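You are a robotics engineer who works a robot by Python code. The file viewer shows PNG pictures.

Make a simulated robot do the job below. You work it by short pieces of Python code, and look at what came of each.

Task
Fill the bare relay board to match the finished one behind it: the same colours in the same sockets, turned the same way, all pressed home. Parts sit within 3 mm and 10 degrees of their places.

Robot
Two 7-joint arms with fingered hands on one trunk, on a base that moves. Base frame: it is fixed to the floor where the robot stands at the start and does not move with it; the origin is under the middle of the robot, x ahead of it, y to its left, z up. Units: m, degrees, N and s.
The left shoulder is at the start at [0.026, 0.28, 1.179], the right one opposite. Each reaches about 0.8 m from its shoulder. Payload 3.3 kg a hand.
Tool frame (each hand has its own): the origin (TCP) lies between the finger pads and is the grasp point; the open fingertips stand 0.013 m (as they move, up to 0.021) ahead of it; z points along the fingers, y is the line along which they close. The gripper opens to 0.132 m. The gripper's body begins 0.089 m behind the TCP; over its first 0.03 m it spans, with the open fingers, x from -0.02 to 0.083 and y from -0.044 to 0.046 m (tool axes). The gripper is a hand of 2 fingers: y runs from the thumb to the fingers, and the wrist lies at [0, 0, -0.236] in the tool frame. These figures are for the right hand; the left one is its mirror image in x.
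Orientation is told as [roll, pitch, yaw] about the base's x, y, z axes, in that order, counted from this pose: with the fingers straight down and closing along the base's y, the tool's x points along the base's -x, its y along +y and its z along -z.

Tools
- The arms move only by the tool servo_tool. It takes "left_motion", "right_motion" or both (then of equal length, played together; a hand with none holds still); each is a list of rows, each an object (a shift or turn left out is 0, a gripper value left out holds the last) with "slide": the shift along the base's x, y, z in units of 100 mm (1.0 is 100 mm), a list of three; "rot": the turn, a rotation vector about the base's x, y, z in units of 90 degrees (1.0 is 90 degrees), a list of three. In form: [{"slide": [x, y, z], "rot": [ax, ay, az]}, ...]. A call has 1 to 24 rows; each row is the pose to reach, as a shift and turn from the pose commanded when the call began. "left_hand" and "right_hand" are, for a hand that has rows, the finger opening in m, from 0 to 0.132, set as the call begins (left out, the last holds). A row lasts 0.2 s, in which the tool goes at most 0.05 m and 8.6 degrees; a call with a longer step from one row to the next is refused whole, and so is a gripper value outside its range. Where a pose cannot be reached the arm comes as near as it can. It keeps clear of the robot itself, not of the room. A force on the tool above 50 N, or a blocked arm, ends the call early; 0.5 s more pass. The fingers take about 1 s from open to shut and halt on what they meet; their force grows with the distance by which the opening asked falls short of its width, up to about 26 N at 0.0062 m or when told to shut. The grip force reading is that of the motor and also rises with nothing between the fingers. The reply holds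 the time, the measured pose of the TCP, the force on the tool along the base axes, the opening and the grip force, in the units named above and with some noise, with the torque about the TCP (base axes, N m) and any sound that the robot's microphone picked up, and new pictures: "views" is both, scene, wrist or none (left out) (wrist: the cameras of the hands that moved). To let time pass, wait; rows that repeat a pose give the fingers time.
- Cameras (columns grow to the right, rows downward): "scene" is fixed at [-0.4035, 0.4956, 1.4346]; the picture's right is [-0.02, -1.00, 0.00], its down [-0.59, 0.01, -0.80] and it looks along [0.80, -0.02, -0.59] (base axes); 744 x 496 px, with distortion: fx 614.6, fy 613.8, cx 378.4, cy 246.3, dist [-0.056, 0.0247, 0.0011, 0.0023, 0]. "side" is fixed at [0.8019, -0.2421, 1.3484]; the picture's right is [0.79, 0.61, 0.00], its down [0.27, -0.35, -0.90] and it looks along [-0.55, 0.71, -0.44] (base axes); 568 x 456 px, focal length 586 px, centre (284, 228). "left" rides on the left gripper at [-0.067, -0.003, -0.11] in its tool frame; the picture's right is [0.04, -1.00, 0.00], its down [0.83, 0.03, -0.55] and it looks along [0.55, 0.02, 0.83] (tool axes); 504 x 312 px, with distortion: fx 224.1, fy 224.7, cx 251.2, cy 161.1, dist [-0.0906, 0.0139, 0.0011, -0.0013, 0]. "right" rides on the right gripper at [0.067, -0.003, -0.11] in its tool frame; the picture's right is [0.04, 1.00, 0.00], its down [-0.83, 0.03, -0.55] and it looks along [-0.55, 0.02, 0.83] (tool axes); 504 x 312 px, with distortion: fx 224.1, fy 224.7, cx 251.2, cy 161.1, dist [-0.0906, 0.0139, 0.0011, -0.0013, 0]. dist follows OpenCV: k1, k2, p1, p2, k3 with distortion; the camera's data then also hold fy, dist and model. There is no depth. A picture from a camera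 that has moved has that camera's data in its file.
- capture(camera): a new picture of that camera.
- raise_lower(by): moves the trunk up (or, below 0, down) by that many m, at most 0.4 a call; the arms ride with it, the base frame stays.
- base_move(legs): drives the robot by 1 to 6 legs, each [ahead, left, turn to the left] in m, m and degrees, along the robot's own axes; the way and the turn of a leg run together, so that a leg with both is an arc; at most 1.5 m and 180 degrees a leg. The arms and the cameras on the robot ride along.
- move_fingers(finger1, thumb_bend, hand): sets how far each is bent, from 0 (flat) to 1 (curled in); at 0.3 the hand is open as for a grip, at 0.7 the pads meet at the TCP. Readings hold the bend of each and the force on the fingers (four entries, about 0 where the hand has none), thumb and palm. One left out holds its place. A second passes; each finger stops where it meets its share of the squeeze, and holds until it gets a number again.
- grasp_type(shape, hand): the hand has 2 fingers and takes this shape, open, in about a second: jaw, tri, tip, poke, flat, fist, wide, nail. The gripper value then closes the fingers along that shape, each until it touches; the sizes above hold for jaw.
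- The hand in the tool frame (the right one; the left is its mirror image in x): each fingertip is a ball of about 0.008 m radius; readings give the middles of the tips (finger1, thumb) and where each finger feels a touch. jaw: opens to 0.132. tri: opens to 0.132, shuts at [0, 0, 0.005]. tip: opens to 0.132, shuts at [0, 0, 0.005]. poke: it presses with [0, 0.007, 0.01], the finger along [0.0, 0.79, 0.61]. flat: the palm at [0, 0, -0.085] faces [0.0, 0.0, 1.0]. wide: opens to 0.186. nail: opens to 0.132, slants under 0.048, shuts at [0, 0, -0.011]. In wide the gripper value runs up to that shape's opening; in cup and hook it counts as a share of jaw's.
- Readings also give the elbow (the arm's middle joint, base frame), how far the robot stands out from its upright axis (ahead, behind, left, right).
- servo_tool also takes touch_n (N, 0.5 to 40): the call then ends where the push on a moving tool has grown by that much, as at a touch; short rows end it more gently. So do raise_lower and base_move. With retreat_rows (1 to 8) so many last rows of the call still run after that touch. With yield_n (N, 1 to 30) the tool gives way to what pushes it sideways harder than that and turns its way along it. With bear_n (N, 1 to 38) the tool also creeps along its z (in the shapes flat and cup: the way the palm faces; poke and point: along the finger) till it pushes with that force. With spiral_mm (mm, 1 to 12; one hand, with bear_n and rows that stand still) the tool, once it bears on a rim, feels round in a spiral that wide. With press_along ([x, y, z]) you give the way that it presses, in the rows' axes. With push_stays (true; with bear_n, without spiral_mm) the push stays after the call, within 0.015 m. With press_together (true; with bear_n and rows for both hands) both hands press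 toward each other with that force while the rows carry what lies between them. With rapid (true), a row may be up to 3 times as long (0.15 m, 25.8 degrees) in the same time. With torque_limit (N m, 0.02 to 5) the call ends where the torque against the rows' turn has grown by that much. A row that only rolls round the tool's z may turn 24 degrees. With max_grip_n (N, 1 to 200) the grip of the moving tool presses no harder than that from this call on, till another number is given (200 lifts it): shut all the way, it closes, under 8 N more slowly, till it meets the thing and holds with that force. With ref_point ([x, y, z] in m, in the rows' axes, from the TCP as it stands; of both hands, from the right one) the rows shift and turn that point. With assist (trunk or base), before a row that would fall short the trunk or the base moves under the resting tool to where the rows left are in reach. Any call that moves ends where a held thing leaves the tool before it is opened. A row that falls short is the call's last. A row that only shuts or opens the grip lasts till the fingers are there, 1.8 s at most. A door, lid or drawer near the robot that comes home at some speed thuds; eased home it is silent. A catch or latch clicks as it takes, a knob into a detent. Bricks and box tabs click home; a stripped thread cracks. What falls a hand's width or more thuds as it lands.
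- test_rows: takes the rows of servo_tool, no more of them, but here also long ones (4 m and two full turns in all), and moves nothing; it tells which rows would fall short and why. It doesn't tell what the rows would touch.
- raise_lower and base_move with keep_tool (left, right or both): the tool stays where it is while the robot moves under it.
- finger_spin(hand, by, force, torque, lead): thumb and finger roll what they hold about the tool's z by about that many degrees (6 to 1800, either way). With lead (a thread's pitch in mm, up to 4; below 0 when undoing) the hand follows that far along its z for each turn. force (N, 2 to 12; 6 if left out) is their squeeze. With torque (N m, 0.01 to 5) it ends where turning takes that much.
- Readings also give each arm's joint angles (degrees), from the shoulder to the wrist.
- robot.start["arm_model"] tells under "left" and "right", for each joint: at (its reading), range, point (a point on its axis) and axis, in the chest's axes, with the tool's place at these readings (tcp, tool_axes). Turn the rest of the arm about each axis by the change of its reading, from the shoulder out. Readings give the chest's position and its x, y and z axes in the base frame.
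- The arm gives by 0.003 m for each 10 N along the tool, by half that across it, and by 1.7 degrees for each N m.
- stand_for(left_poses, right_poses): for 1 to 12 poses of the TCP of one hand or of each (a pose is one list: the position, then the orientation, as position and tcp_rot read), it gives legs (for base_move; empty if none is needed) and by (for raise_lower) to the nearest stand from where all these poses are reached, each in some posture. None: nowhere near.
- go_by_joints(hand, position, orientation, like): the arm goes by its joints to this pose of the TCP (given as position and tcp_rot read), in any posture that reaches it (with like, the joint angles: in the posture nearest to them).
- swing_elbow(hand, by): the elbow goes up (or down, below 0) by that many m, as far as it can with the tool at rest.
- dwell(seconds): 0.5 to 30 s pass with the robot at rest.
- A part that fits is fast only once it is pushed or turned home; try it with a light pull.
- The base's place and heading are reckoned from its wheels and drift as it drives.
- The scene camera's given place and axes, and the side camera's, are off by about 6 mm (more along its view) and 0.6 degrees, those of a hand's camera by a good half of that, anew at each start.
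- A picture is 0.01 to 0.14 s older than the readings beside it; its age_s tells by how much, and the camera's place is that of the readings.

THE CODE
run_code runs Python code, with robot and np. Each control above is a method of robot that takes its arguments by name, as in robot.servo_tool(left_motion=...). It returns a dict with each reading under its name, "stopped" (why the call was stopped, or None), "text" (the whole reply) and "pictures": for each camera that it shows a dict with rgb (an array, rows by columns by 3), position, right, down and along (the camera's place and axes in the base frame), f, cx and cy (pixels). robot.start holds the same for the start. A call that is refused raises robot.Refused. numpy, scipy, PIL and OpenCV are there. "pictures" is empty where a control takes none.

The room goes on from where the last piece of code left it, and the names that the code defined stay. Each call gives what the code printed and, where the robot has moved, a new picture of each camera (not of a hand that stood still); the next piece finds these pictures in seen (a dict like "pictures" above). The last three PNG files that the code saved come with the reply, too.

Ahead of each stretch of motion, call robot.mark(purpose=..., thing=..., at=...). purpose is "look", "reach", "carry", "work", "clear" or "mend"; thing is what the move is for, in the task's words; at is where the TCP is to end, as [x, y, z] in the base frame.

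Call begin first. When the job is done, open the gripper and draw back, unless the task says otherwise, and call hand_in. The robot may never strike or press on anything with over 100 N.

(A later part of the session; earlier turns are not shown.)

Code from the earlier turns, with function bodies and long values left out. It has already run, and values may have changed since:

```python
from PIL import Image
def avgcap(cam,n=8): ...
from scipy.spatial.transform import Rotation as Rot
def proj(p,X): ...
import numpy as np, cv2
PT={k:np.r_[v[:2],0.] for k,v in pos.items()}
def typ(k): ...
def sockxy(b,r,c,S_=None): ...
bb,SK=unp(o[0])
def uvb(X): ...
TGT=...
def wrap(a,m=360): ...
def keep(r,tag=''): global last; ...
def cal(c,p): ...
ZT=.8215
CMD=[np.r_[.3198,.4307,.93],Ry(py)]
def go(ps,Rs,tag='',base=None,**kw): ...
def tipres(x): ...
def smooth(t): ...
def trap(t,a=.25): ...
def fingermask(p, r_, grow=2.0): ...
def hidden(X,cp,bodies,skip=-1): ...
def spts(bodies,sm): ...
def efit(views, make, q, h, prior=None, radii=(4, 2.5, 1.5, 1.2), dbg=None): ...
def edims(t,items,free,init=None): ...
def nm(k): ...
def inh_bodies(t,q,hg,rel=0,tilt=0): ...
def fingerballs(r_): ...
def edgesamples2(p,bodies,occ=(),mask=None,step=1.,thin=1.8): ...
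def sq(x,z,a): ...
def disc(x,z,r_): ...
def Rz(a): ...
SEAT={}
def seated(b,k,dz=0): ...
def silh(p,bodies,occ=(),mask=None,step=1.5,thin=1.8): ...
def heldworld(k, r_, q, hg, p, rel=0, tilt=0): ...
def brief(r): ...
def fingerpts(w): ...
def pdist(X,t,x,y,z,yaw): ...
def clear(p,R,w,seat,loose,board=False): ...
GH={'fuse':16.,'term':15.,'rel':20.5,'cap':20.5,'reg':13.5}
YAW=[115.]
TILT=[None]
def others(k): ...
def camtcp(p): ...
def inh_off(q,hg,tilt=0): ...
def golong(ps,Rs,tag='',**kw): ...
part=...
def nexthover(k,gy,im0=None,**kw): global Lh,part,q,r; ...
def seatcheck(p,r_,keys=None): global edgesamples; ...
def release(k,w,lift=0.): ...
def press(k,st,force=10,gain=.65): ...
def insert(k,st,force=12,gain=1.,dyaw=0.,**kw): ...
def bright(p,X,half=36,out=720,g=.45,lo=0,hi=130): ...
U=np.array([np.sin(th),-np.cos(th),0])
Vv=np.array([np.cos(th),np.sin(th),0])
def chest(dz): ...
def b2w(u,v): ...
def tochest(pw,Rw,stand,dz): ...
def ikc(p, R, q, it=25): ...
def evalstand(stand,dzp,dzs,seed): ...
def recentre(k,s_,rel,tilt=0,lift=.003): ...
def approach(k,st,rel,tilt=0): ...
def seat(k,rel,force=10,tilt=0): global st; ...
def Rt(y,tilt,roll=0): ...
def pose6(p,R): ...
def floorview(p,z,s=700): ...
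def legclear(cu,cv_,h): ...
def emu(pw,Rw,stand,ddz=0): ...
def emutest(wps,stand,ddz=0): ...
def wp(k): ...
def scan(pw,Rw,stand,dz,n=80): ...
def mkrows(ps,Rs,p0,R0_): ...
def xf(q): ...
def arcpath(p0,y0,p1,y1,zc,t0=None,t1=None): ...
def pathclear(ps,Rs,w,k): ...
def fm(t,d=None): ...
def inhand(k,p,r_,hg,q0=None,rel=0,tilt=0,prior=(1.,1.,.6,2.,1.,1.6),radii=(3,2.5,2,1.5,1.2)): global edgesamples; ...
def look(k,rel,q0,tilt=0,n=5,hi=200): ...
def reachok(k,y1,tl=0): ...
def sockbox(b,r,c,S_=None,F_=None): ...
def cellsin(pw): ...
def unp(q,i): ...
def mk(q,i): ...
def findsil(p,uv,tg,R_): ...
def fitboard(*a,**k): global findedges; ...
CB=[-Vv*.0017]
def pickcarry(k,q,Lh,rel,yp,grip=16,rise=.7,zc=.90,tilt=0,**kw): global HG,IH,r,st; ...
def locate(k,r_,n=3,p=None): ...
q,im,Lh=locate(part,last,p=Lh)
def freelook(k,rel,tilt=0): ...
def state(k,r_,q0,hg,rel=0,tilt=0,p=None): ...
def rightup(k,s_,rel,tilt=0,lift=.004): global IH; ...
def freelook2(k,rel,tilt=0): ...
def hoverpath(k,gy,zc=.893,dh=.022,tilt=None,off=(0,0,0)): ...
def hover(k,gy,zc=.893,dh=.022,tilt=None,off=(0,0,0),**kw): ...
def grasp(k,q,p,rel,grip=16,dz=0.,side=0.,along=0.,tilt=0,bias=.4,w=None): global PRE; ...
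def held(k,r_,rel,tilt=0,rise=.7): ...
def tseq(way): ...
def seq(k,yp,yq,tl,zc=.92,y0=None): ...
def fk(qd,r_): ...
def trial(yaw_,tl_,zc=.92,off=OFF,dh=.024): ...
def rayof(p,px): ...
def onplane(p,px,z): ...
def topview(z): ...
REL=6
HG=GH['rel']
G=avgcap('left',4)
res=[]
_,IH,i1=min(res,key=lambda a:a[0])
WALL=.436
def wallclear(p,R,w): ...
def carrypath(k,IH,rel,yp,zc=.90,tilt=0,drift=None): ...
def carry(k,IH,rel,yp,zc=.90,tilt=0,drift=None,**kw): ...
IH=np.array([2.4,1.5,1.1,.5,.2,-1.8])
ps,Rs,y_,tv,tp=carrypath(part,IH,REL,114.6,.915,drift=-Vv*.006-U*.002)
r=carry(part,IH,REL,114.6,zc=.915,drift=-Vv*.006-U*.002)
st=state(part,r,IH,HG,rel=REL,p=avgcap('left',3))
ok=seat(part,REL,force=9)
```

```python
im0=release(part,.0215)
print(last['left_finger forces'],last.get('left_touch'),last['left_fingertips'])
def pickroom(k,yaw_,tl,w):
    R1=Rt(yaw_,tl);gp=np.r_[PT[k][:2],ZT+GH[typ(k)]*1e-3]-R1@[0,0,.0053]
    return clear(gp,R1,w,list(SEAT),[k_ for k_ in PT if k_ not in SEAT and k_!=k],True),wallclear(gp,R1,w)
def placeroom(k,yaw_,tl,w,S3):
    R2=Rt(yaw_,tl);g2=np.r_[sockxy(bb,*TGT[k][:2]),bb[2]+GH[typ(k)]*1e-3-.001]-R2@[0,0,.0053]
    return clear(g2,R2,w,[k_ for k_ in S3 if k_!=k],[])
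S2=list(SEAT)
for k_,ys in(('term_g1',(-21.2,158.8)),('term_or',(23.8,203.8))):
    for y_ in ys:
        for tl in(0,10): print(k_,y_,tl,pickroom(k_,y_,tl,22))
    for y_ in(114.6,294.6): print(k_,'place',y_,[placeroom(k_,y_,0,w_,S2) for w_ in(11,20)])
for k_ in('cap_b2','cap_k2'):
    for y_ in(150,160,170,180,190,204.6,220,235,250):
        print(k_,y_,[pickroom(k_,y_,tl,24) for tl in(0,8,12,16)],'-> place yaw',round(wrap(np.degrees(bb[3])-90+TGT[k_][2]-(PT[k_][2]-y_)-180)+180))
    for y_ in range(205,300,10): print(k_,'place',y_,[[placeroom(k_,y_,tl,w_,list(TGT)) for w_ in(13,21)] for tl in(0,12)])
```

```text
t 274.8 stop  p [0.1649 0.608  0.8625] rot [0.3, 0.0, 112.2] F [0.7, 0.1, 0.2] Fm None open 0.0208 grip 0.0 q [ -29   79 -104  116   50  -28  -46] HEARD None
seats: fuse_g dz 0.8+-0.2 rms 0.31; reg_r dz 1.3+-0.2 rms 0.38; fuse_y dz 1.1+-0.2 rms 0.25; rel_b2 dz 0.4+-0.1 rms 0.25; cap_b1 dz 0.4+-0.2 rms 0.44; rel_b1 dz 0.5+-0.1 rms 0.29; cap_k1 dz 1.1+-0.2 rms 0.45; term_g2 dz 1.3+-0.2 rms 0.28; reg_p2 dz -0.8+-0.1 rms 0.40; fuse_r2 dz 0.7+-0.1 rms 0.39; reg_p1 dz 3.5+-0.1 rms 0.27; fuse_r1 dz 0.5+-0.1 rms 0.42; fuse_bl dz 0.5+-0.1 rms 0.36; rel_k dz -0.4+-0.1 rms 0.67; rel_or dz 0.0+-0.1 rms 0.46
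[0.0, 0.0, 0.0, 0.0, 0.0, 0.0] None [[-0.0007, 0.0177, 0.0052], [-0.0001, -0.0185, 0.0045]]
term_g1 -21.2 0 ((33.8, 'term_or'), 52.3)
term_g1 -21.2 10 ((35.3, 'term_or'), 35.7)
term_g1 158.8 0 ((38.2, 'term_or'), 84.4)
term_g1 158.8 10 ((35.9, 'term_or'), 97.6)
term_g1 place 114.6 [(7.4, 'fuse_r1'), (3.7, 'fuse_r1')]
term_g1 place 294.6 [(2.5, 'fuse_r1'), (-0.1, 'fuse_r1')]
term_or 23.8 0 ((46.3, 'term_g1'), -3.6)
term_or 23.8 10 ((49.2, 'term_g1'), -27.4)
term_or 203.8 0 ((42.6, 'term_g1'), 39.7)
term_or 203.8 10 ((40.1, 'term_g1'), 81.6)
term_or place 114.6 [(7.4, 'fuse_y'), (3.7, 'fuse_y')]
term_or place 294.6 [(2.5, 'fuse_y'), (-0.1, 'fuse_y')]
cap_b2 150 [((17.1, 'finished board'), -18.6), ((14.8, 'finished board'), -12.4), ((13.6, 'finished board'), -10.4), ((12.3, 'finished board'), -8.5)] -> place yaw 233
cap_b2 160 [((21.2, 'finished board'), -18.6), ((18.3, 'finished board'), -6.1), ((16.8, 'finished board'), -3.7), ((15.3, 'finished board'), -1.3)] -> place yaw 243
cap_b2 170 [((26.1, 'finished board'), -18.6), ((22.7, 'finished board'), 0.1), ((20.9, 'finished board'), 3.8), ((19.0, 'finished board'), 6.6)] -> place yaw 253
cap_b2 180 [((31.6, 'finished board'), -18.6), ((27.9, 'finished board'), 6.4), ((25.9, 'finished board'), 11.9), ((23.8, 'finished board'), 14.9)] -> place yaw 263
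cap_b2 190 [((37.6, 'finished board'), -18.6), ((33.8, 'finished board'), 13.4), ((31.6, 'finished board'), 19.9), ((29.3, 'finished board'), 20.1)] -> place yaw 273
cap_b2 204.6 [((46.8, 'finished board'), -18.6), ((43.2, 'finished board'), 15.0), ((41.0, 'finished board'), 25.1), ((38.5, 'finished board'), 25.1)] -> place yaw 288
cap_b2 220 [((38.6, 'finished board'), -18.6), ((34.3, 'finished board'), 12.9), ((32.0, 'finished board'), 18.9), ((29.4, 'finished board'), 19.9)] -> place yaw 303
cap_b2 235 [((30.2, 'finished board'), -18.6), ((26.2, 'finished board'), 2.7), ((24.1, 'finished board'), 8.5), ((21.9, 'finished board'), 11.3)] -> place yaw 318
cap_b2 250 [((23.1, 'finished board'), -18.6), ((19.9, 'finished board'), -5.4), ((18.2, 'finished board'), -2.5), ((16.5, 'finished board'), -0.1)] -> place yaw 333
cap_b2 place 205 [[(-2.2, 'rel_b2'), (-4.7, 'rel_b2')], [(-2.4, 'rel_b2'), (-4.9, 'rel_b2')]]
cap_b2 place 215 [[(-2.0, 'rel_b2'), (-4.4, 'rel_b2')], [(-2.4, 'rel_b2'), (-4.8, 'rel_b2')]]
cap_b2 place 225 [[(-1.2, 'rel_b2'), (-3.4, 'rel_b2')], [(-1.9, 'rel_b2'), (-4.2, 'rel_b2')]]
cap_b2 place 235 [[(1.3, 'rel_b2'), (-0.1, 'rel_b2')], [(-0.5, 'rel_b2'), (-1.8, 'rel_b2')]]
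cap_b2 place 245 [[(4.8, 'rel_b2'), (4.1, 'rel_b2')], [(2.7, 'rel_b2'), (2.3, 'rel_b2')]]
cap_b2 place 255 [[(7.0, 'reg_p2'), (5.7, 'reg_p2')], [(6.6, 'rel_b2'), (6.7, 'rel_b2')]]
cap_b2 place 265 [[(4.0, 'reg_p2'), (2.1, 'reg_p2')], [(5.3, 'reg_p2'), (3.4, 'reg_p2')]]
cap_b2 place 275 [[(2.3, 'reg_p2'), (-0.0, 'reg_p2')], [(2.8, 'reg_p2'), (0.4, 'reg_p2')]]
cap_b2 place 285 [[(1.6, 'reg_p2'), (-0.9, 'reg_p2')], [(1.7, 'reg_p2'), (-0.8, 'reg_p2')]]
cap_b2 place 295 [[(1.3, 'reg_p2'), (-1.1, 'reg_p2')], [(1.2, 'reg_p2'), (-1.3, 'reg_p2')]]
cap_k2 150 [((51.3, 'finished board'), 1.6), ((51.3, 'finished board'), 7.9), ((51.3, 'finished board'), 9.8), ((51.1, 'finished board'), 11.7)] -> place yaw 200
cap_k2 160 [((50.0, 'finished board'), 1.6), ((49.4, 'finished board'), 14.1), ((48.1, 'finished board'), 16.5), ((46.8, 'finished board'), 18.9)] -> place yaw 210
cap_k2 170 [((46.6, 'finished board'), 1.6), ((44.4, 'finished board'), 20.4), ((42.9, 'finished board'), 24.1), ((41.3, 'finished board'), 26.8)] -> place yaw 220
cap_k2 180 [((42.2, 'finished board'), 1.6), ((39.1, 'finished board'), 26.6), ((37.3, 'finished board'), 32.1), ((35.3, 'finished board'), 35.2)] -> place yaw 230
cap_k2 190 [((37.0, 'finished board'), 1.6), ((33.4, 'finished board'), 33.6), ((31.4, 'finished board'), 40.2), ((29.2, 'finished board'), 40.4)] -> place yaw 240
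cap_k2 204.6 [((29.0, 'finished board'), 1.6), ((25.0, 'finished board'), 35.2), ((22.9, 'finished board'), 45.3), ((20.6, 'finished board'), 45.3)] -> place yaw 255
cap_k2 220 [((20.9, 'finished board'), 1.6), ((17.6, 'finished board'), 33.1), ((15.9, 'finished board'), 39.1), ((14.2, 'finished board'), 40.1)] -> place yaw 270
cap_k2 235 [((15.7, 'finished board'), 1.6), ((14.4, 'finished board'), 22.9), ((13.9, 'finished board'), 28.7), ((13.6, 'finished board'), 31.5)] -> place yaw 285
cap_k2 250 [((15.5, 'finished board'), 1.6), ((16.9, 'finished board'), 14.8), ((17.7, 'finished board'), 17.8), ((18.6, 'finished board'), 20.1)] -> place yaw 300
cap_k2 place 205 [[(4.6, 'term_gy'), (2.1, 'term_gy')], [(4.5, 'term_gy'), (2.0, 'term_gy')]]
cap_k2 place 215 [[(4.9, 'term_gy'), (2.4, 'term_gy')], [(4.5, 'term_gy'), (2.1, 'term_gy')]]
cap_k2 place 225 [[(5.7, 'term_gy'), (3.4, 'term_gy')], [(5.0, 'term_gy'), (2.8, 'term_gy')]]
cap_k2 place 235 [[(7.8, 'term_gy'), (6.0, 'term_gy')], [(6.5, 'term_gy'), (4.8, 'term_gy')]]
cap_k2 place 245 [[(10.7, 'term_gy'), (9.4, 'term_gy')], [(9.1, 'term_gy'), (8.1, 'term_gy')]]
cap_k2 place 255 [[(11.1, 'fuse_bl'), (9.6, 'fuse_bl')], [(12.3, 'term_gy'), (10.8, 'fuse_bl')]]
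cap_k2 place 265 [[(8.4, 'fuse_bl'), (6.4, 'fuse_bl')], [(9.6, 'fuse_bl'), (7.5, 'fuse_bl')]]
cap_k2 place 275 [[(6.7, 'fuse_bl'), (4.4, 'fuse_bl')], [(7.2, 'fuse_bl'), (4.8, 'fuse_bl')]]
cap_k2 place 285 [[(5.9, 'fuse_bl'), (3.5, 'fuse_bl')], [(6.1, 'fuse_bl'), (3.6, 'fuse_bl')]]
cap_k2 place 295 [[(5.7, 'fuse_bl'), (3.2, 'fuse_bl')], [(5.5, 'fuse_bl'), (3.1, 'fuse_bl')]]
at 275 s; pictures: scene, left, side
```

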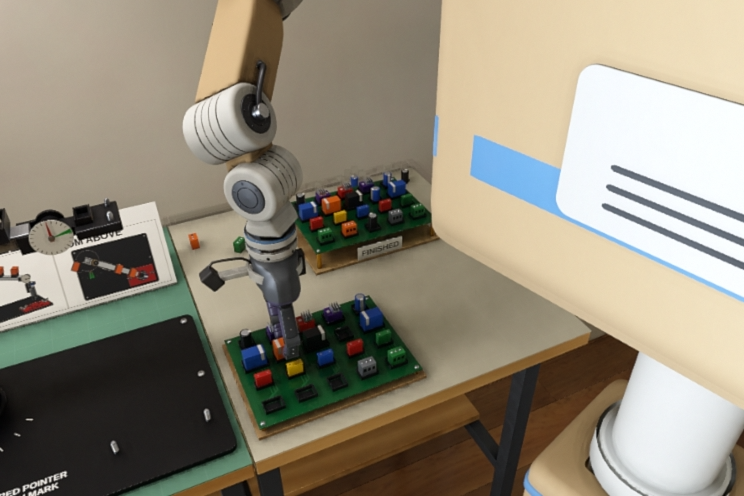

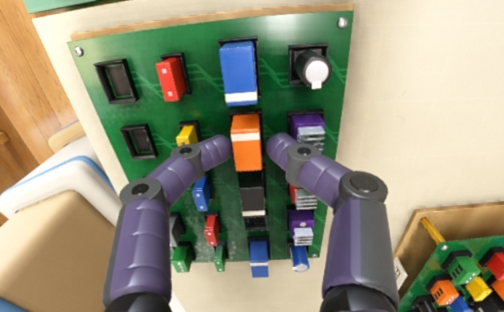

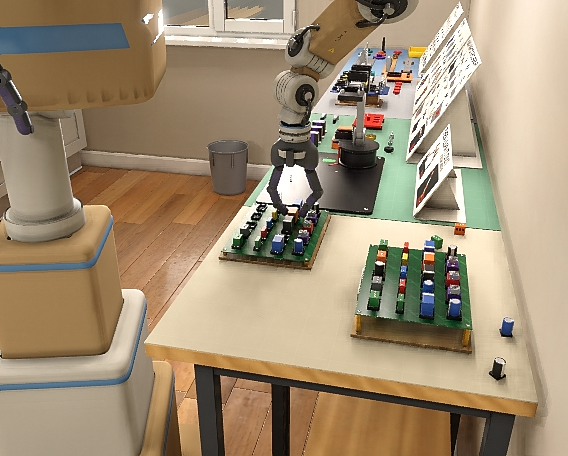

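```python
def testpath(ps,Rs,extra=()):
    n=len(ps)-2;idx=sorted(set(np.linspace(1,n-1,min(n-1,22)).round().astype(int)))
    t=robot.test_rows(left_motion=mkrows([ps[i] for i in idx]+list(extra),[Rs[i] for i in idx]+[Rs[-1]]*len(extra),*CMD))['text'].split('\n')[0][:220];print(t);return 'every' in t
(ps,Rs),gp=hoverpath('term_g1',-21.2,.90)
c_=pathclear(ps[1:],Rs[1:],21,'x');w_=min(wallclear(p_,R_,21) for p_,R_ in zip(ps,Rs));print(len(ps),c_,w_)
assert c_[0]>6 and w_>15 and testpath(ps,Rs,[gp])
nexthover('term_g1',-21.2,im0,zc=.90)
```

```text
27 (9.3, 'rel_or') 52.3
every row is in reach
t 276.0 stop  p [0.167  0.6074 0.8958] rot [-0.2, 0.1, 111.6] F [-0.8, -0.4, -0.3] Fm None open 0.0216 grip 0.1 q [ -32   83 -106  123   57  -26  -52] HEARD None
t 280.9 stop  p [0.4221 0.7107 0.8626] rot [-0.1, 0.1, -21.1] F [-1.0, -0.7, 0.4] Fm [0.26, -0.25, 0.0] open 0.0216 grip 0.1 q [ -27   91  -81   70   19   20 -146] HEARD None
term_g1 seen at [  0.4233   0.7126 159.1503] shift [-0.   0.5  0.3] rms 0.31 n 94 score 0.61
at 281 s; pictures: scene, left, side, a.png
```

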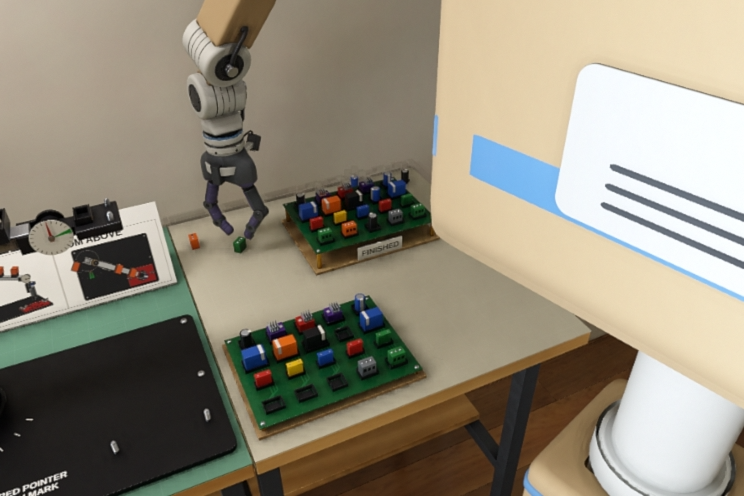

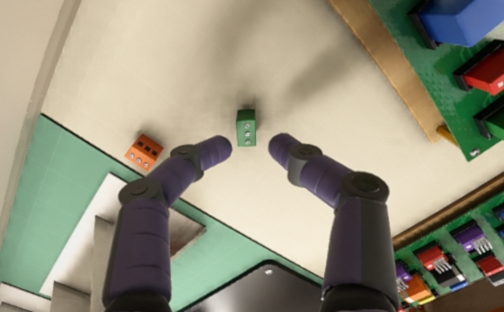

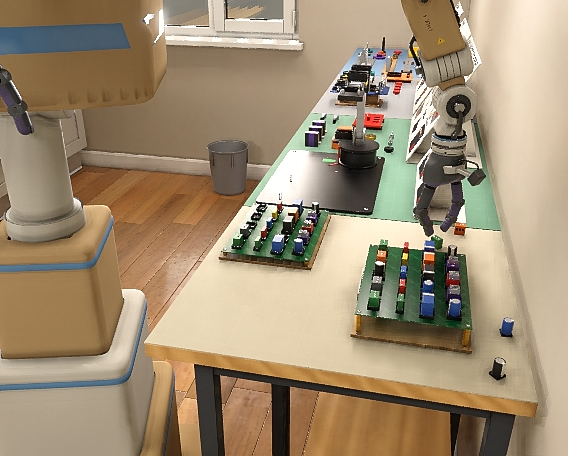

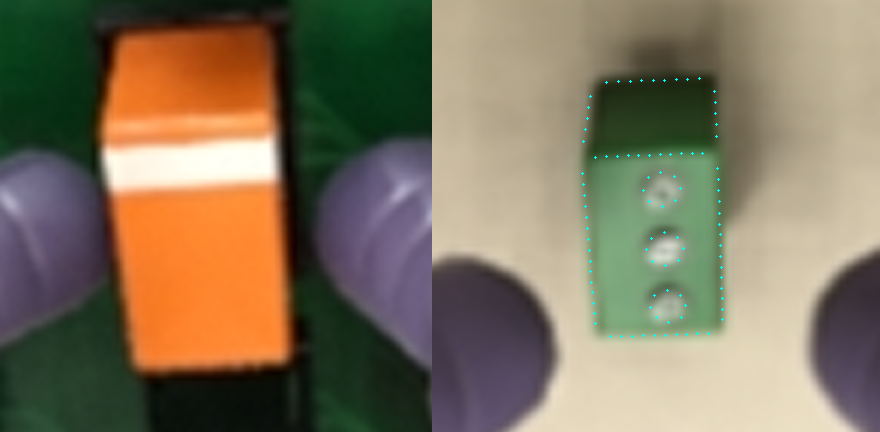

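```python
SIGNPIC=avgcap('left',6);SIGNR=last
REL=180
assert reachok(part,114.6)
pickcarry(part,q,Lh,REL,114.6,zc=.90)
```

```text
every row is in reach
room (33.6, 'term_or') 51.5 shift [  1.1   1.7 -21.9] yaw -20.8 seen-CMD [-1.  -1.7  0.4]
t 282.0 stop  p [0.4247 0.7125 0.8415] rot [-0.1, 0.1, -21.1] F [-0.2, 0.3, 0.9] Fm None open 0.0216 grip 0.0 q [ -25   86  -79   64   16   22 -148] HEARD None
offset before closing [ 0.2 -0.   0.1 -0.  -0.  -0. ] e [ 0.2 -0. ]
t 283.3 stop  p [0.4245 0.7126 0.8416] rot [-0.1, 0.1, -21.1] F [0.1, 0.3, -0.1] Fm [0.02, -0.06, 0.36] open 0.0104 grip 16.3 q [ -25   86  -79   64   16   21 -148] HEARD None
[[0.0001, 0.0113, 0.0052], [0.0, -0.0124, 0.0043]] [[-0.0002, 0.0063, 0.0035], [-0.0006, -0.007, 0.0037]]
before [ 0.2  0.   0.1 -0.  -0.   0.1] 0.33 166
held   [ 0.2  0.2  1.1 -0.7 -0.6  0.2] 0.3 125
offset [-0.   0.9  0.4]
t 284.3 stop  p [0.4223 0.7128 0.8956] rot [0.3, 0.2, -20.1] F [-0.2, 0.0, -0.4] Fm None open 0.0104 grip 16.2 q [ -30   97  -84   76   25   18 -143] HEARD None
t 289.2 stop  p [0.0775 0.6122 0.8705] rot [0.1, 0.0, 114.5] F [-0.2, 0.2, 0.2] Fm [-0.46, 0.18, -0.5] open 0.0104 grip 16.0 q [ -41   63 -105  113   69  -30  -59] HEARD None
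in hand [ 0.4  0.   1.5 -1.3 -1.1 -0.1] 0.31 137 | board [-1.61 -0.05  0.45  0.13] 0.22 358 | err u,v,z mm [ 0.88  0.2  14.3 ] yaw -0.5 lean u,v [ 1.  -1.2]
   corrected err u,v,z [ 1.71  0.16 12.7 ]
at 289 s; pictures: scene, left, side, a.png
```

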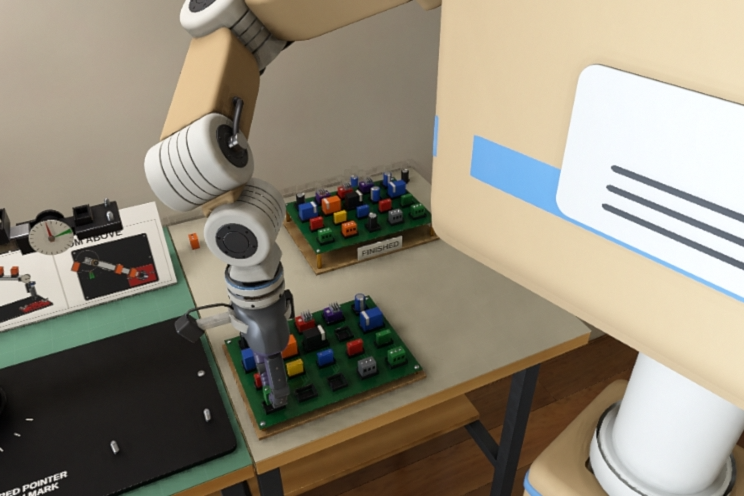

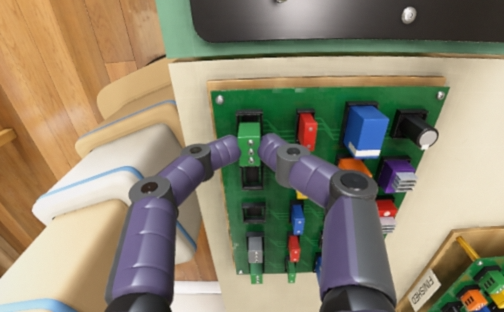

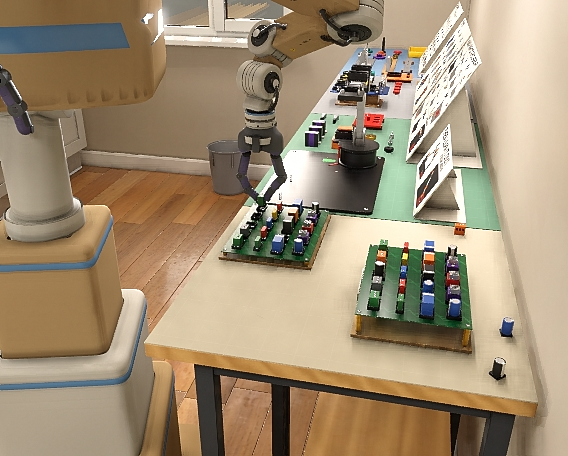

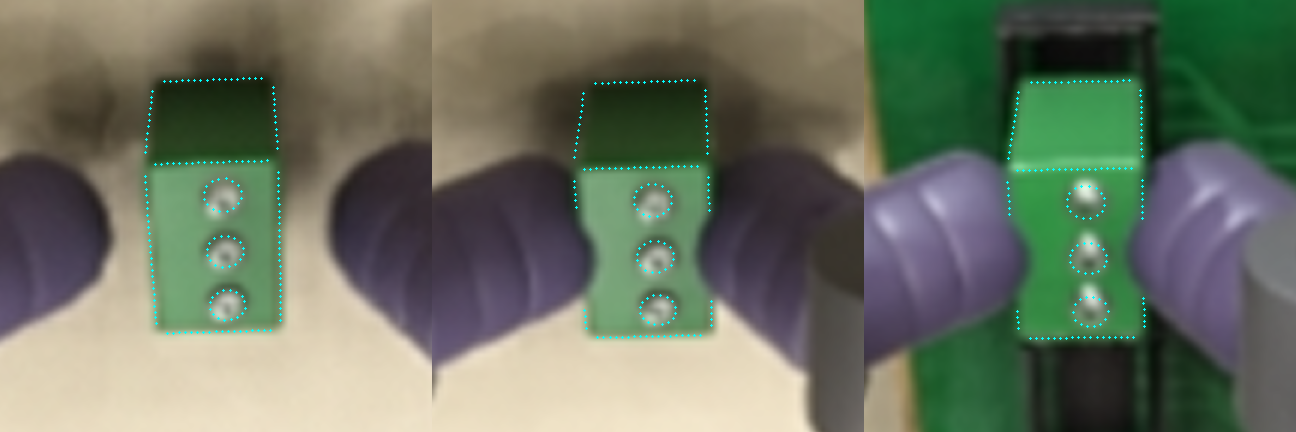

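```python
ok=seat(part,REL,force=9);print(ok)
print(last['left_finger forces'],last.get('left_touch'))
```

```text
t 290.1 stop  p [0.076  0.6131 0.8644] rot [0.1, 0.0, 115.0] F [-0.6, 0.2, 0.3] Fm [-0.17, -0.14, -0.43] open 0.0104 grip 16.3 q [ -41   63 -105  112   68  -30  -57] HEARD None
in hand [ 0.4 -0.   1.5 -1.3 -1.4 -0.1] 0.28 137 | board [-0.05  0.7  -0.92  0.19] 0.21 375 | err u,v,z mm [-0.78  0.25  9.95] yaw -0.0 lean u,v [ 1.4 -1.1]
   corrected err u,v,z [0.05 0.2  8.35]
t 291.9 stop stopped in row 6 (left hand): the force on the tool changed  p [0.0758 0.6135 0.8567] rot [0.2, -0.1, 115.0] F [0.4, -1.1, 2.4] Fm None open 0.0105 grip 15.8 q [ -40   62 -104  110   66  -30  -55] HEARD snap
sank 8.2 of 8.4
True
[15.1, 0.1, 0.0, 0.0, 15.0, 0.0] [[-0.0002, 0.0062, 0.0037], [0.0003, -0.0063, 0.0038]]
at 292 s; pictures: scene, left, side, a.png
```

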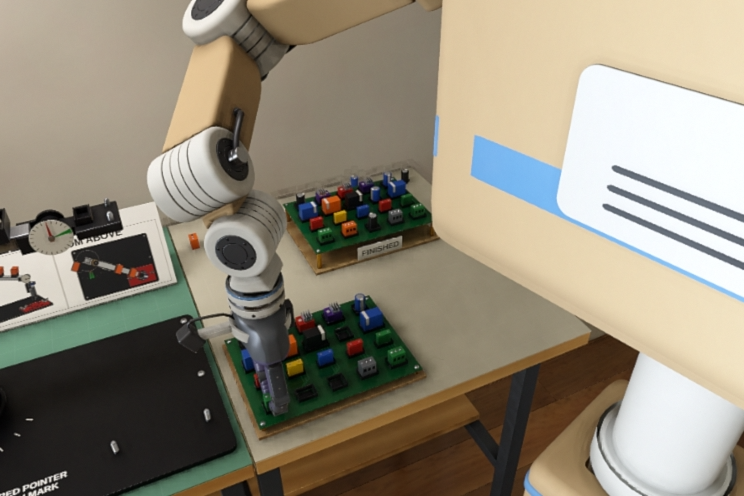

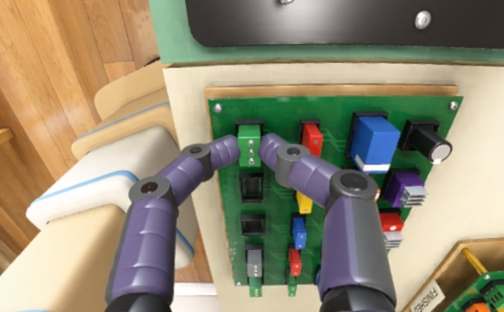

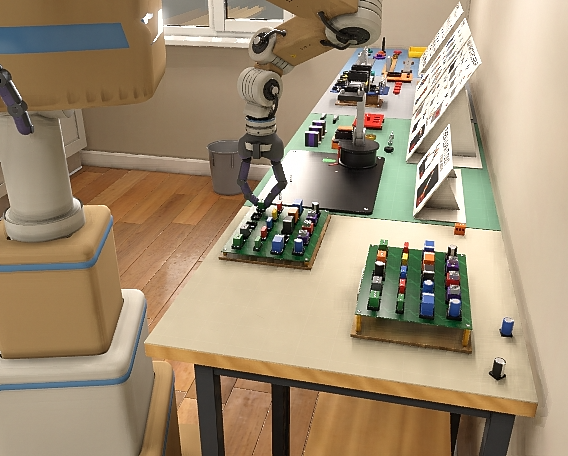

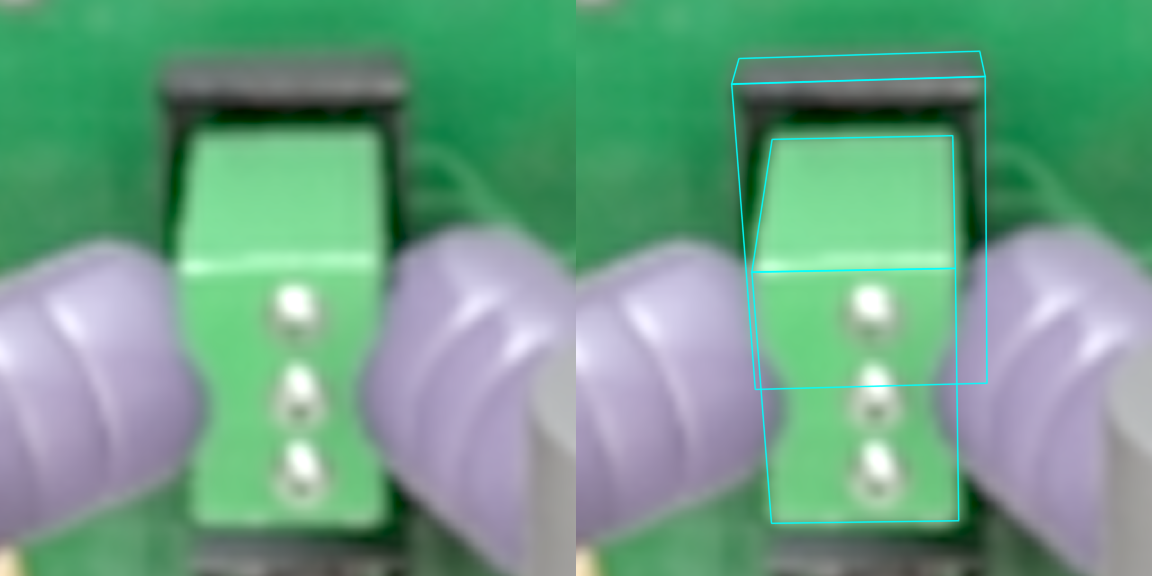

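```python
im0=release(part,.021)
print(last['left_finger forces'],last.get('left_touch'))
SC=avgcap('scene',4);SD=avgcap('side',4)
def zoom(p,x0,y0,x1,y1,s):
    im=np.asarray(p['rgb']).astype(np.uint8)[y0:y1,x0:x1];im=cv2.resize(im,None,fx=s,fy=s,interpolation=cv2.INTER_CUBIC)
    for x_ in range((x0//10+1)*10,x1,10): cv2.line(im,(int((x_-x0+.5)*s),0),(int((x_-x0+.5)*s),6),(255,0,0));cv2.putText(im,str(x_),(int((x_-x0)*s)-10,18),0,.35,(255,0,0))
    for y_ in range((y0//10+1)*10,y1,10): cv2.line(im,(0,int((y_-y0+.5)*s)),(6,int((y_-y0+.5)*s)),(255,0,0));cv2.putText(im,str(y_),(8,int((y_-y0)*s)+6),0,.35,(255,0,0))
    return im
Image.fromarray(np.hstack([zoom(SC,100,185,230,315,5),zoom(SD,385,125,515,255,5)])).save('a.png')
Image.fromarray(zoom(SIGNPIC,0,100,280,312,4)).save('b.png')
```

```text
t 293.4 stop  p [0.0755 0.6134 0.8561] rot [0.1, 0.0, 115.0] F [-0.7, -0.9, 0.0] Fm None open 0.0189 grip 0.1 q [ -40   62 -104  110   66  -30  -56] HEARD None
seats: fuse_g dz 0.3+-0.2 rms 0.27; fuse_y dz 0.7+-0.2 rms 0.29; rel_b1 dz 0.5+-0.1 rms 0.33; cap_k1 dz 0.3+-0.1 rms 0.27; term_g2 dz 1.1+-0.1 rms 0.27; term_gy dz 0.7+-0.1 rms 0.30; fuse_r2 dz 1.8+-0.2 rms 0.27; reg_p1 dz 1.4+-0.1 rms 0.48; fuse_r1 dz 1.8+-0.2 rms 0.23; fuse_bl dz 0.3+-0.2 rms 0.33; term_g1 dz 1.6+-0.1 rms 0.24
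[0.0, 0.0, 0.0, 0.1, 0.0, 0.1] None
at 293 s; pictures: scene, left, side, a.png, b.png
```

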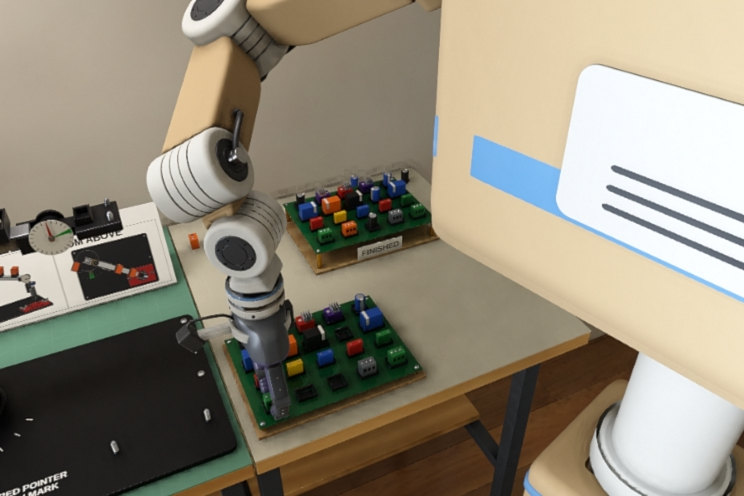

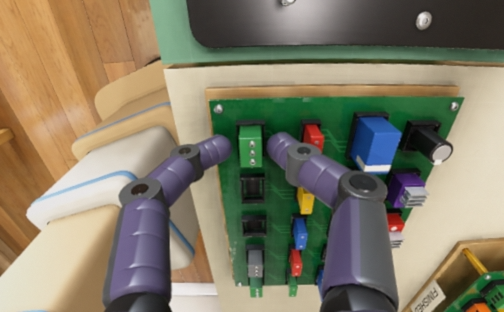

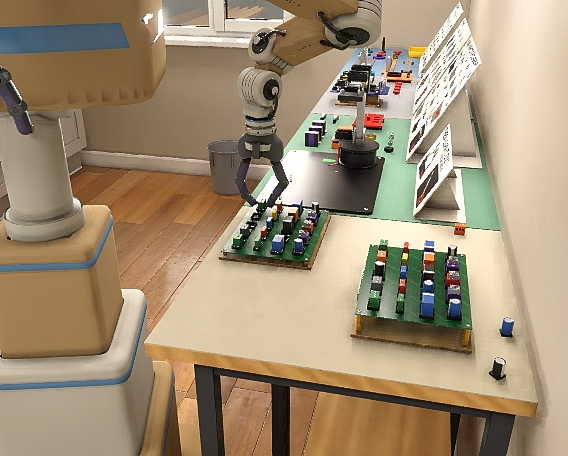

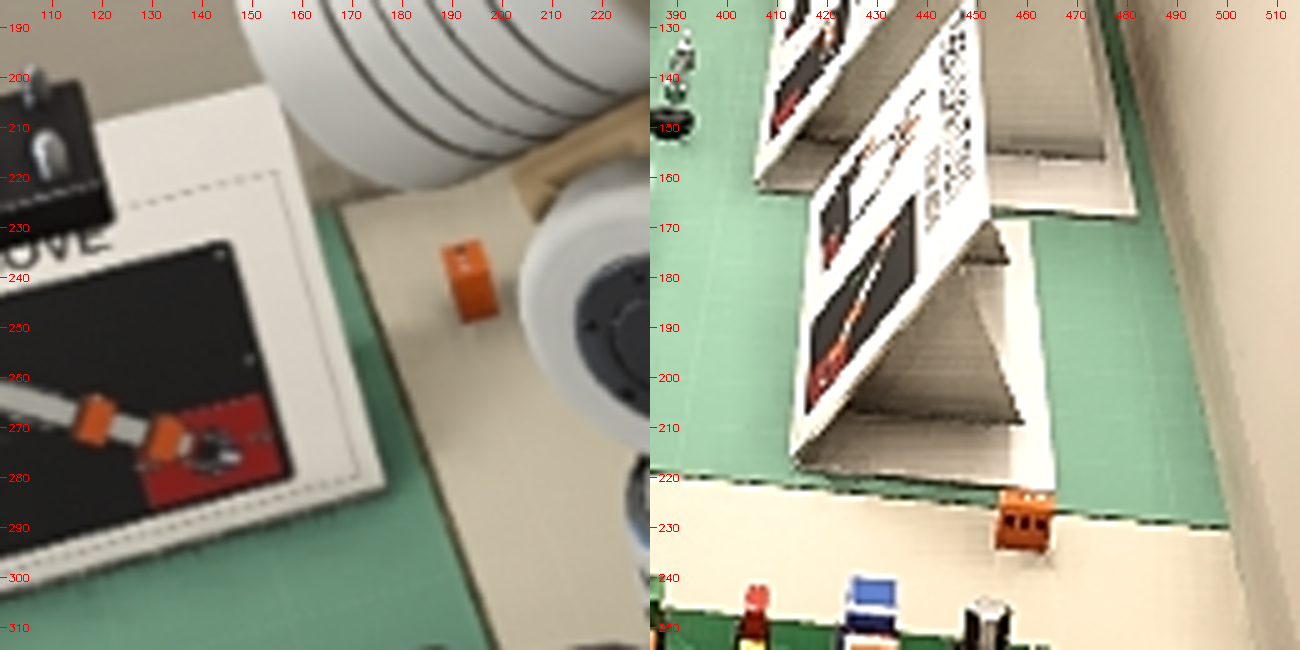

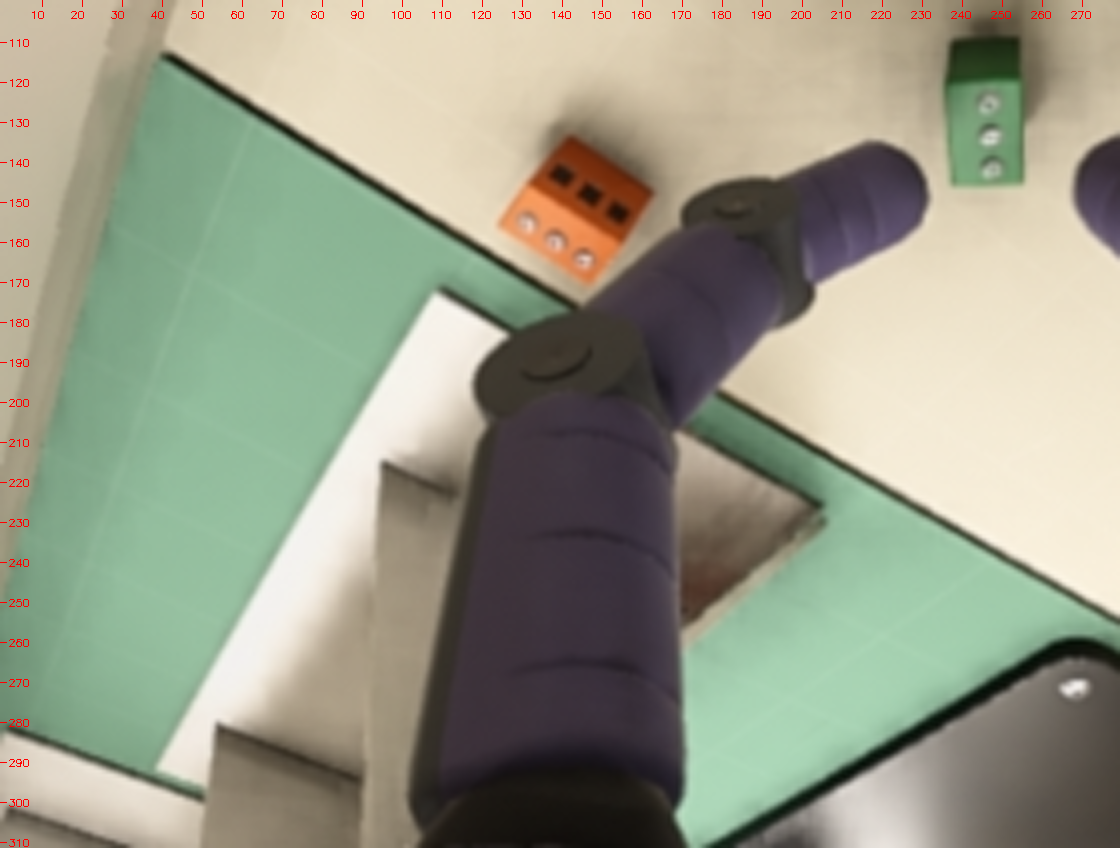

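```python
from scipy.optimize import least_squares
pc_,pd_,pl_=cal('scene',SC),cal('side',SD),cal('left',SIGNPIC)
def tri(obs,z=None):
    def X(a): return np.r_[bb[:2],0]+U*a[0]+Vv*a[1]+[0,0,a[2] if z is None else z]
    f=least_squares(lambda a:np.concatenate([proj(p,X(a))[0]-px for p,px in obs]),[-.14,.3,.85]);return (f.x*1e3).round(1),f.fun.round(1)
print('card top corner',tri([(pc_,[153.5,201.5]),(pd_,[452.8,168.3])]))
print('card bottom corner',tri([(pc_,[176.6,281.7]),(pd_,[412.7,215])]))
print('base back corner (wrist)',tri([(pl_,[109,171.5])],ZT+.002),'(side)',tri([(pd_,[465.5,222])],ZT+.002),tri([(pl_,[109,171.5]),(pd_,[465.5,222])]))
print('base front corner (wrist)',tri([(pl_,[205,226])],ZT+.002),'(side)',tri([(pd_,[413.5,218])],ZT+.002))
print('terminal mid screw',tri([(pl_,[138.5,159.6])],ZT+.0193),tri([(pc_,[192.2,234.6]),(pd_,[459.5,223.7])]))
qq,imq,_=locate('term_or',SIGNR,p=SIGNPIC);print(uvb(qq[:2]))
```

```text
card top corner (array([-143.2,  319.9,  939.6]), array([-0., -0., -0.,  0.]))
card bottom corner (array([-142.1,  251.9,  830.1]), array([-0.2, -0.3, -0.3,  0.4]))
base back corner (wrist) (array([-144.7,  359.9,  850. ]), array([-0.,  0.])) (side) (array([-148. ,  359.8,  850. ]), array([-0.,  0.])) (array([-141.4,  359.5,  826.9]), array([0.1, 0.1, 0.2, 0. ]))
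base front corner (wrist) (array([-144.2,  256. ,  850. ]), array([-0.,  0.])) (side) (array([-143.1,  254.8,  850. ]), array([-0.,  0.]))
terminal mid screw (array([-99.2, 345.3, 850. ]), array([ 0., -0.])) (array([-94.1, 344.4, 845.3]), array([ 0.4,  0.7,  0.6, -0.7]))
term_or seen at [ 0.4362  0.7931 23.5298] shift [ 0.9 -0.3 -0.2] rms 0.23 n 96 score 0.72
[[-0.0981  0.345 ]]
at 293 s; pictures: none, as the robot has not moved
```

```python
print('gusset foot',tri([(pl_,[95.5,215])],ZT+.003),tri([(pd_,[459.3,209])],ZT+.003))
def B3(u,v,z): return np.r_[bb[:2],0]+U*u+Vv*v+[0,0,z]
CARD=np.array([B3(u_,.250+.071*t,.828+.113*t) for u_ in np.arange(-.142,-.22,-.004) for t in np.linspace(0,1,35)]+[B3(-.168,.315+.04*t,.93-.105*t) for t in np.linspace(0,1,30)]+[B3(-.142,v_,.826) for v_ in np.linspace(.25,.36,30)])
def cardclear(p,R,w):
    P_,Rr=fingerpts(w);X=P_@R.T+p;f=(np.linalg.norm(X[:,None]-CARD[None],axis=2)-Rr[:,None]).min()
    L=(CARD-p)@R
    def bx(lo,hi): return np.linalg.norm(np.maximum(np.maximum(np.array(lo)-L,L-hi),0),axis=1).min()
    return round(float(f*1e3),1),round(float(1e3*min(bx([-.022,-.046,-.2],[.022,.046,-.089]),bx([-.095,-.028,-.14],[0,.028,-.089]))),1)
def bend(ps,p0,ctrl):
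    p1=ps[-1];P=[p0[:2]]+[c[:2] for c in ctrl]+[p1[:2]];t=np.linspace(0,1,400)[:,None]
    C=(1-t)**3*P[0]+3*(1-t)**2*t*P[1]+3*(1-t)*t*t*P[2]+t**3*P[3];L=np.r_[0,np.cumsum(np.linalg.norm(np.diff(C,axis=0),axis=1))];d=np.linalg.norm(p1[:2]-p0[:2])
    return [np.r_[[np.interp(np.linalg.norm(p[:2]-p0[:2])/d*L[-1],L,C[:,i]) for i in(0,1)],p[2]] for p in ps]
PT['term_or']=qq.copy()
for y_ in(203.5,197.5):
  for tl in(0,-4):
    R1=Rt(y_,tl);g_=np.r_[qq[:2],ZT+.015]-R1@[0,0,.0053]
    print(y_,tl,[cardclear(g_+[0,0,dz_],R1,21) for dz_ in(0,.01,.022,.04,.06)],wallclear(g_,R1,21))
tv=Rz(197.5)@[0,np.radians(-4),0]
(ps,Rs),gp=hoverpath('term_or',197.5,.895,.022,tv,U*.002)
ps=bend(ps,CMD[0],[B3(-.07,.12,0),B3(-.035,.36,0)])
pv=CMD[0]
for p_,R_ in zip(ps,Rs): print((uvb(p_[:2])*1e3).round(0),round(p_[2],4),round(np.linalg.norm(p_-pv),3),clear(p_,R_,19,list(SEAT),[],True),cardclear(p_,R_,19),wallclear(p_,R_,19));pv=p_
testpath(ps,Rs,[gp])
```

```text
gusset foot (array([-208.8,  349. ,  850. ]), array([ 0., -0.])) (array([-209.8,  349.3,  850. ]), array([ 0., -0.]))
203.5 0 [(15.8, 2.9), (14.9, 2.9), (14.1, 12.5), (13.8, 30.3), (14.5, 50.3)] 39.0
203.5 -4 [(17.5, 10.1), (19.7, 9.6), (19.5, 16.5), (18.1, 32.9), (17.8, 52.4)] 22.2
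197.5 0 [(18.6, 7.3), (18.3, 7.3), (17.9, 14.2), (18.1, 31.1), (19.3, 50.7)] 39.0
197.5 -4 [(19.7, 12.1), (23.4, 12.8), (23.5, 19.2), (22.5, 34.4), (22.2, 53.3)] 22.3
[[-85. -58.]] 0.8634 0.007 (2.0, 'term_g1') (268.2, 292.0) 436.6
[[-85. -58.]] 0.8788 0.015 (10.6, 'term_g1') (272.9, 298.8) 436.6
[[-84. -50.]] 0.8921 0.015 (21.2, 'term_g1') (270.5, 299.0) 428.8
[[-82. -27.]] 0.895 0.024 (23.5, 'fuse_r1') (250.5, 282.1) 405.6
[[-79.  11.]] 0.895 0.038 (17.8, 'rel_b1') (218.1, 252.0) 368.8
[[-75.  51.]] 0.895 0.041 (18.0, 'cap_k1') (185.5, 218.2) 328.5
[[-71.  92.]] 0.895 0.041 (25.4, 'reg_p1') (154.1, 184.4) 286.6
[[-67. 132.]] 0.895 0.041 (50.1, 'bare board') (123.7, 151.9) 244.7
[[-64. 172.]] 0.895 0.041 (81.4, 'bare board') (94.5, 120.7) 202.7
[[-62. 213.]] 0.895 0.041 (99.0, '') (67.0, 91.5) 160.7
[[-61. 253.]] 0.895 0.041 (96.9, 'finished board') (42.6, 69.1) 118.6
[[-63. 294.]] 0.895 0.041 (96.8, 'finished board') (25.2, 55.7) 76.6
[[-72. 330.]] 0.895 0.038 (99.0, '') (23.3, 48.9) 38.5
[[-88. 346.]] 0.8902 0.023 (99.0, '') (24.9, 42.8) 22.5
[[-96. 345.]] 0.8796 0.013 (99.0, '') (22.5, 32.0) 22.7
[[-96. 345.]] 0.869 0.011 (99.0, '') (23.2, 22.9) 22.7
[[-96. 345.]] 0.8642 0.005 (99.0, '') (23.6, 19.3) 22.7
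[[-96. 345.]] 0.8642 0.0 (99.0, '') (23.6, 19.3) 22.7
[[-96. 345.]] 0.8642 0.0 (99.0, '') (23.6, 19.3) 22.7
left hand would fall short: row 17 (row 17: the arm is stretched; short by 0.024 m and 0.0 degrees; the last pose is in reach with the trunk moved by -0.15 m; with assist the robot looks for a place from which the rows a
at 293 s; pictures: scene, side
```

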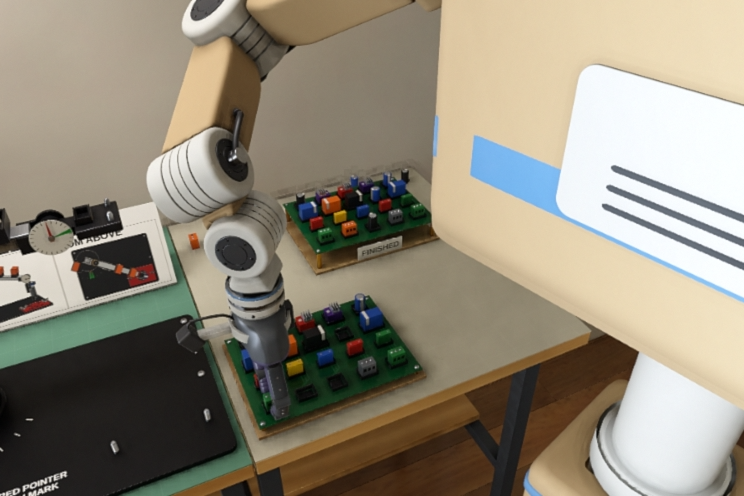

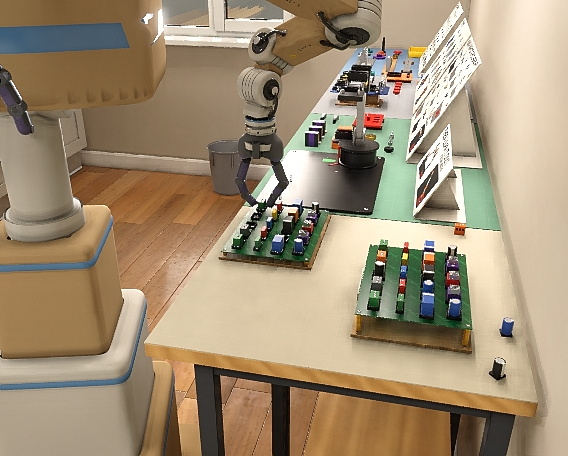

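```python
for y_,tl in((197.5,0),(195,2),(195,4),(193,6),(193,8)):
    tv=Rz(y_)@[0,np.radians(tl),0]
    (ps,Rs),gp=hoverpath('term_or',y_,.895,.022,tv,U*.002)
    ps=bend(ps,CMD[0],[B3(-.07,.12,0),B3(-.035,.36,0)])
    R1=Rt(y_,tl);g_=np.r_[qq[:2],ZT+.015]-R1@[0,0,.0053]
    print(y_,tl,[cardclear(g_+[0,0,dz_],R1,21) for dz_ in(0,.01,.022)])
    testpath(ps,Rs,[g_,g_-[0,0,.004],g_-[0,0,.008],g_-[0,0,.014]])
```

```text
197.5 0 [(18.6, 7.3), (18.3, 7.3), (17.9, 14.2)]
left hand would fall short: row 18, 19, 20 (row 18: the arm is stretched; short by 0.005 m and 0.0 degrees; the last pose is in reach with the trunk moved by -0.15 m; with assist the robot looks for a place from which th
195 2 [(17.4, 5.4), (16.6, 5.7), (16.7, 12.7)]
left hand would fall short: row 20 (row 20: the arm is stretched; short by 0.004 m and 0.0 degrees; the last pose is in reach with the trunk moved by -0.1 m; with assist the robot looks for a place from which the rows ar
195 4 [(14.3, 1.7), (13.5, 2.4), (13.8, 10.7)]
every row is in reach
193 6 [(12.2, 0.0), (11.2, 0.4), (12.0, 9.4)]
every row is in reach
193 8 [(9.3, 0.0), (7.9, 0.0), (9.0, 8.3)]
every row is in reach
at 293 s; pictures: scene, side
```

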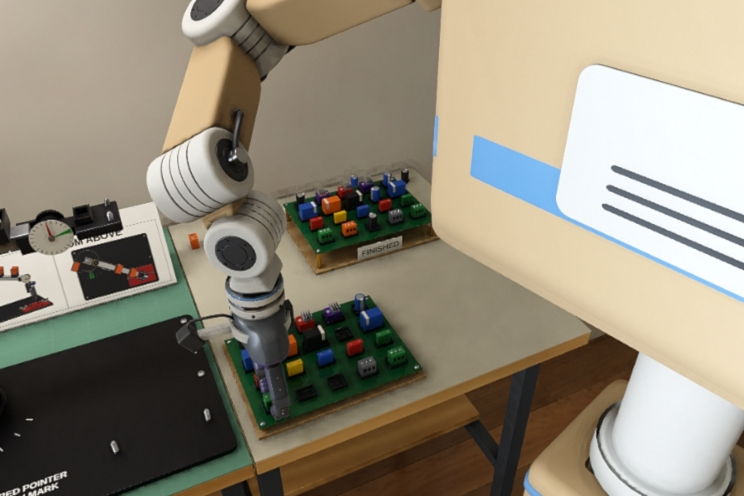

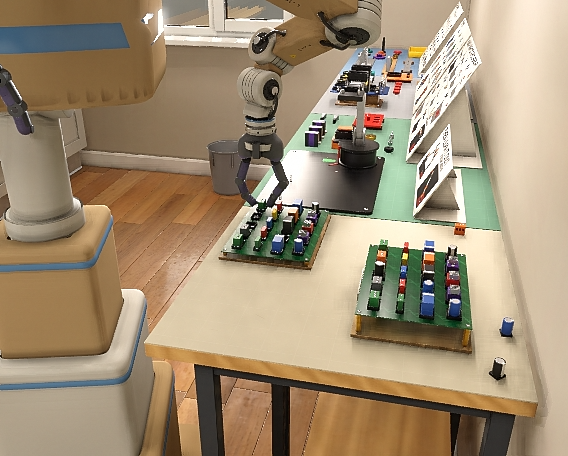

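```python
print('right hand',last['right_position'],uvb(np.array(last['right_position'][:2])))
part='term_or';gy=197.5
(ps,Rs),gp=hoverpath(part,gy,.904,.062,None,U*.002)
ps=bend(ps,CMD[0],[B3(-.07,.12,0),B3(-.035,.36,0)])
cc_=min(min(cardclear(p_,R_,19)) for p_,R_ in zip(ps,Rs));c_=pathclear(ps[1:],Rs[1:],19,'x');w_=min(wallclear(p_,R_,19) for p_,R_ in zip(ps,Rs));print(len(ps),cc_,c_,w_,ps[-1])
assert cc_>14 and c_[0]>6 and w_>20 and testpath(ps,Rs)
robot.mark(purpose='reach',thing=nm(part),at=list(gp))
r=golong(ps[:-1],Rs[:-1],'hover',views='none');YAW[0]=gy;TILT[0]=None
assert not r['stopped'] and max(r['left_finger forces'])<1
print(cardclear(np.array(r['left_position'])-[0,0,.04],CMD[1],19),uvb(np.array(r['left_position'][:2])))
r=robot.raise_lower(by=-.04);keep(r,'trunk');brief(r);print(r['chest position'],r['chest axes'],r['right_position'])
CMD[0]=CMD[0]-[0,0,.04]
q,im,Lh=locate(part,r);Image.fromarray(np.hstack([im0,im[8:-8]])).save('a.png');print(CMD[0],uvb(q[:2]))
```

```text
right hand [0.1422, 0.0258, 1.1664] [[ 0.4768 -0.2421]]
17 19.4 (15.2, 'term_g1') 38.5 [0.437  0.7913 0.9042]
every row is in reach
t 297.7 stop  p [0.4353 0.7914 0.9035] rot [-0.2, 0.2, -162.6] F [-0.2, 0.4, 0.0] Fm None open 0.021 grip 0.1 q [-39  79 -92  32  51  33  99] HEARD None
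(16.9, 12.9) [[-0.0969  0.3435]]
t 298.8 stop  p [0.4361 0.7894 0.8633] rot [0.0, 0.1, -162.8] F [0.1, -0.1, 0.0] Fm None open 0.021 grip 0.1 q [-61  82 -56  42  35  37  83] HEARD None
[-0.0632, 0.2168, 1.3135] [[0.6729, -0.7397, -0.0066], [0.7397, 0.6729, -0.0033], [0.0069, -0.0026, 1.0]] [0.1417, 0.0257, 1.1261]
term_or seen at [ 0.4366  0.7917 23.7242] shift [ 0.5 -1.4  0.2] rms 0.28 n 83 score 0.59
[0.437  0.7913 0.8642] [[-0.0966  0.3448]]
at 299 s; pictures: scene, right, left, side, a.png
```

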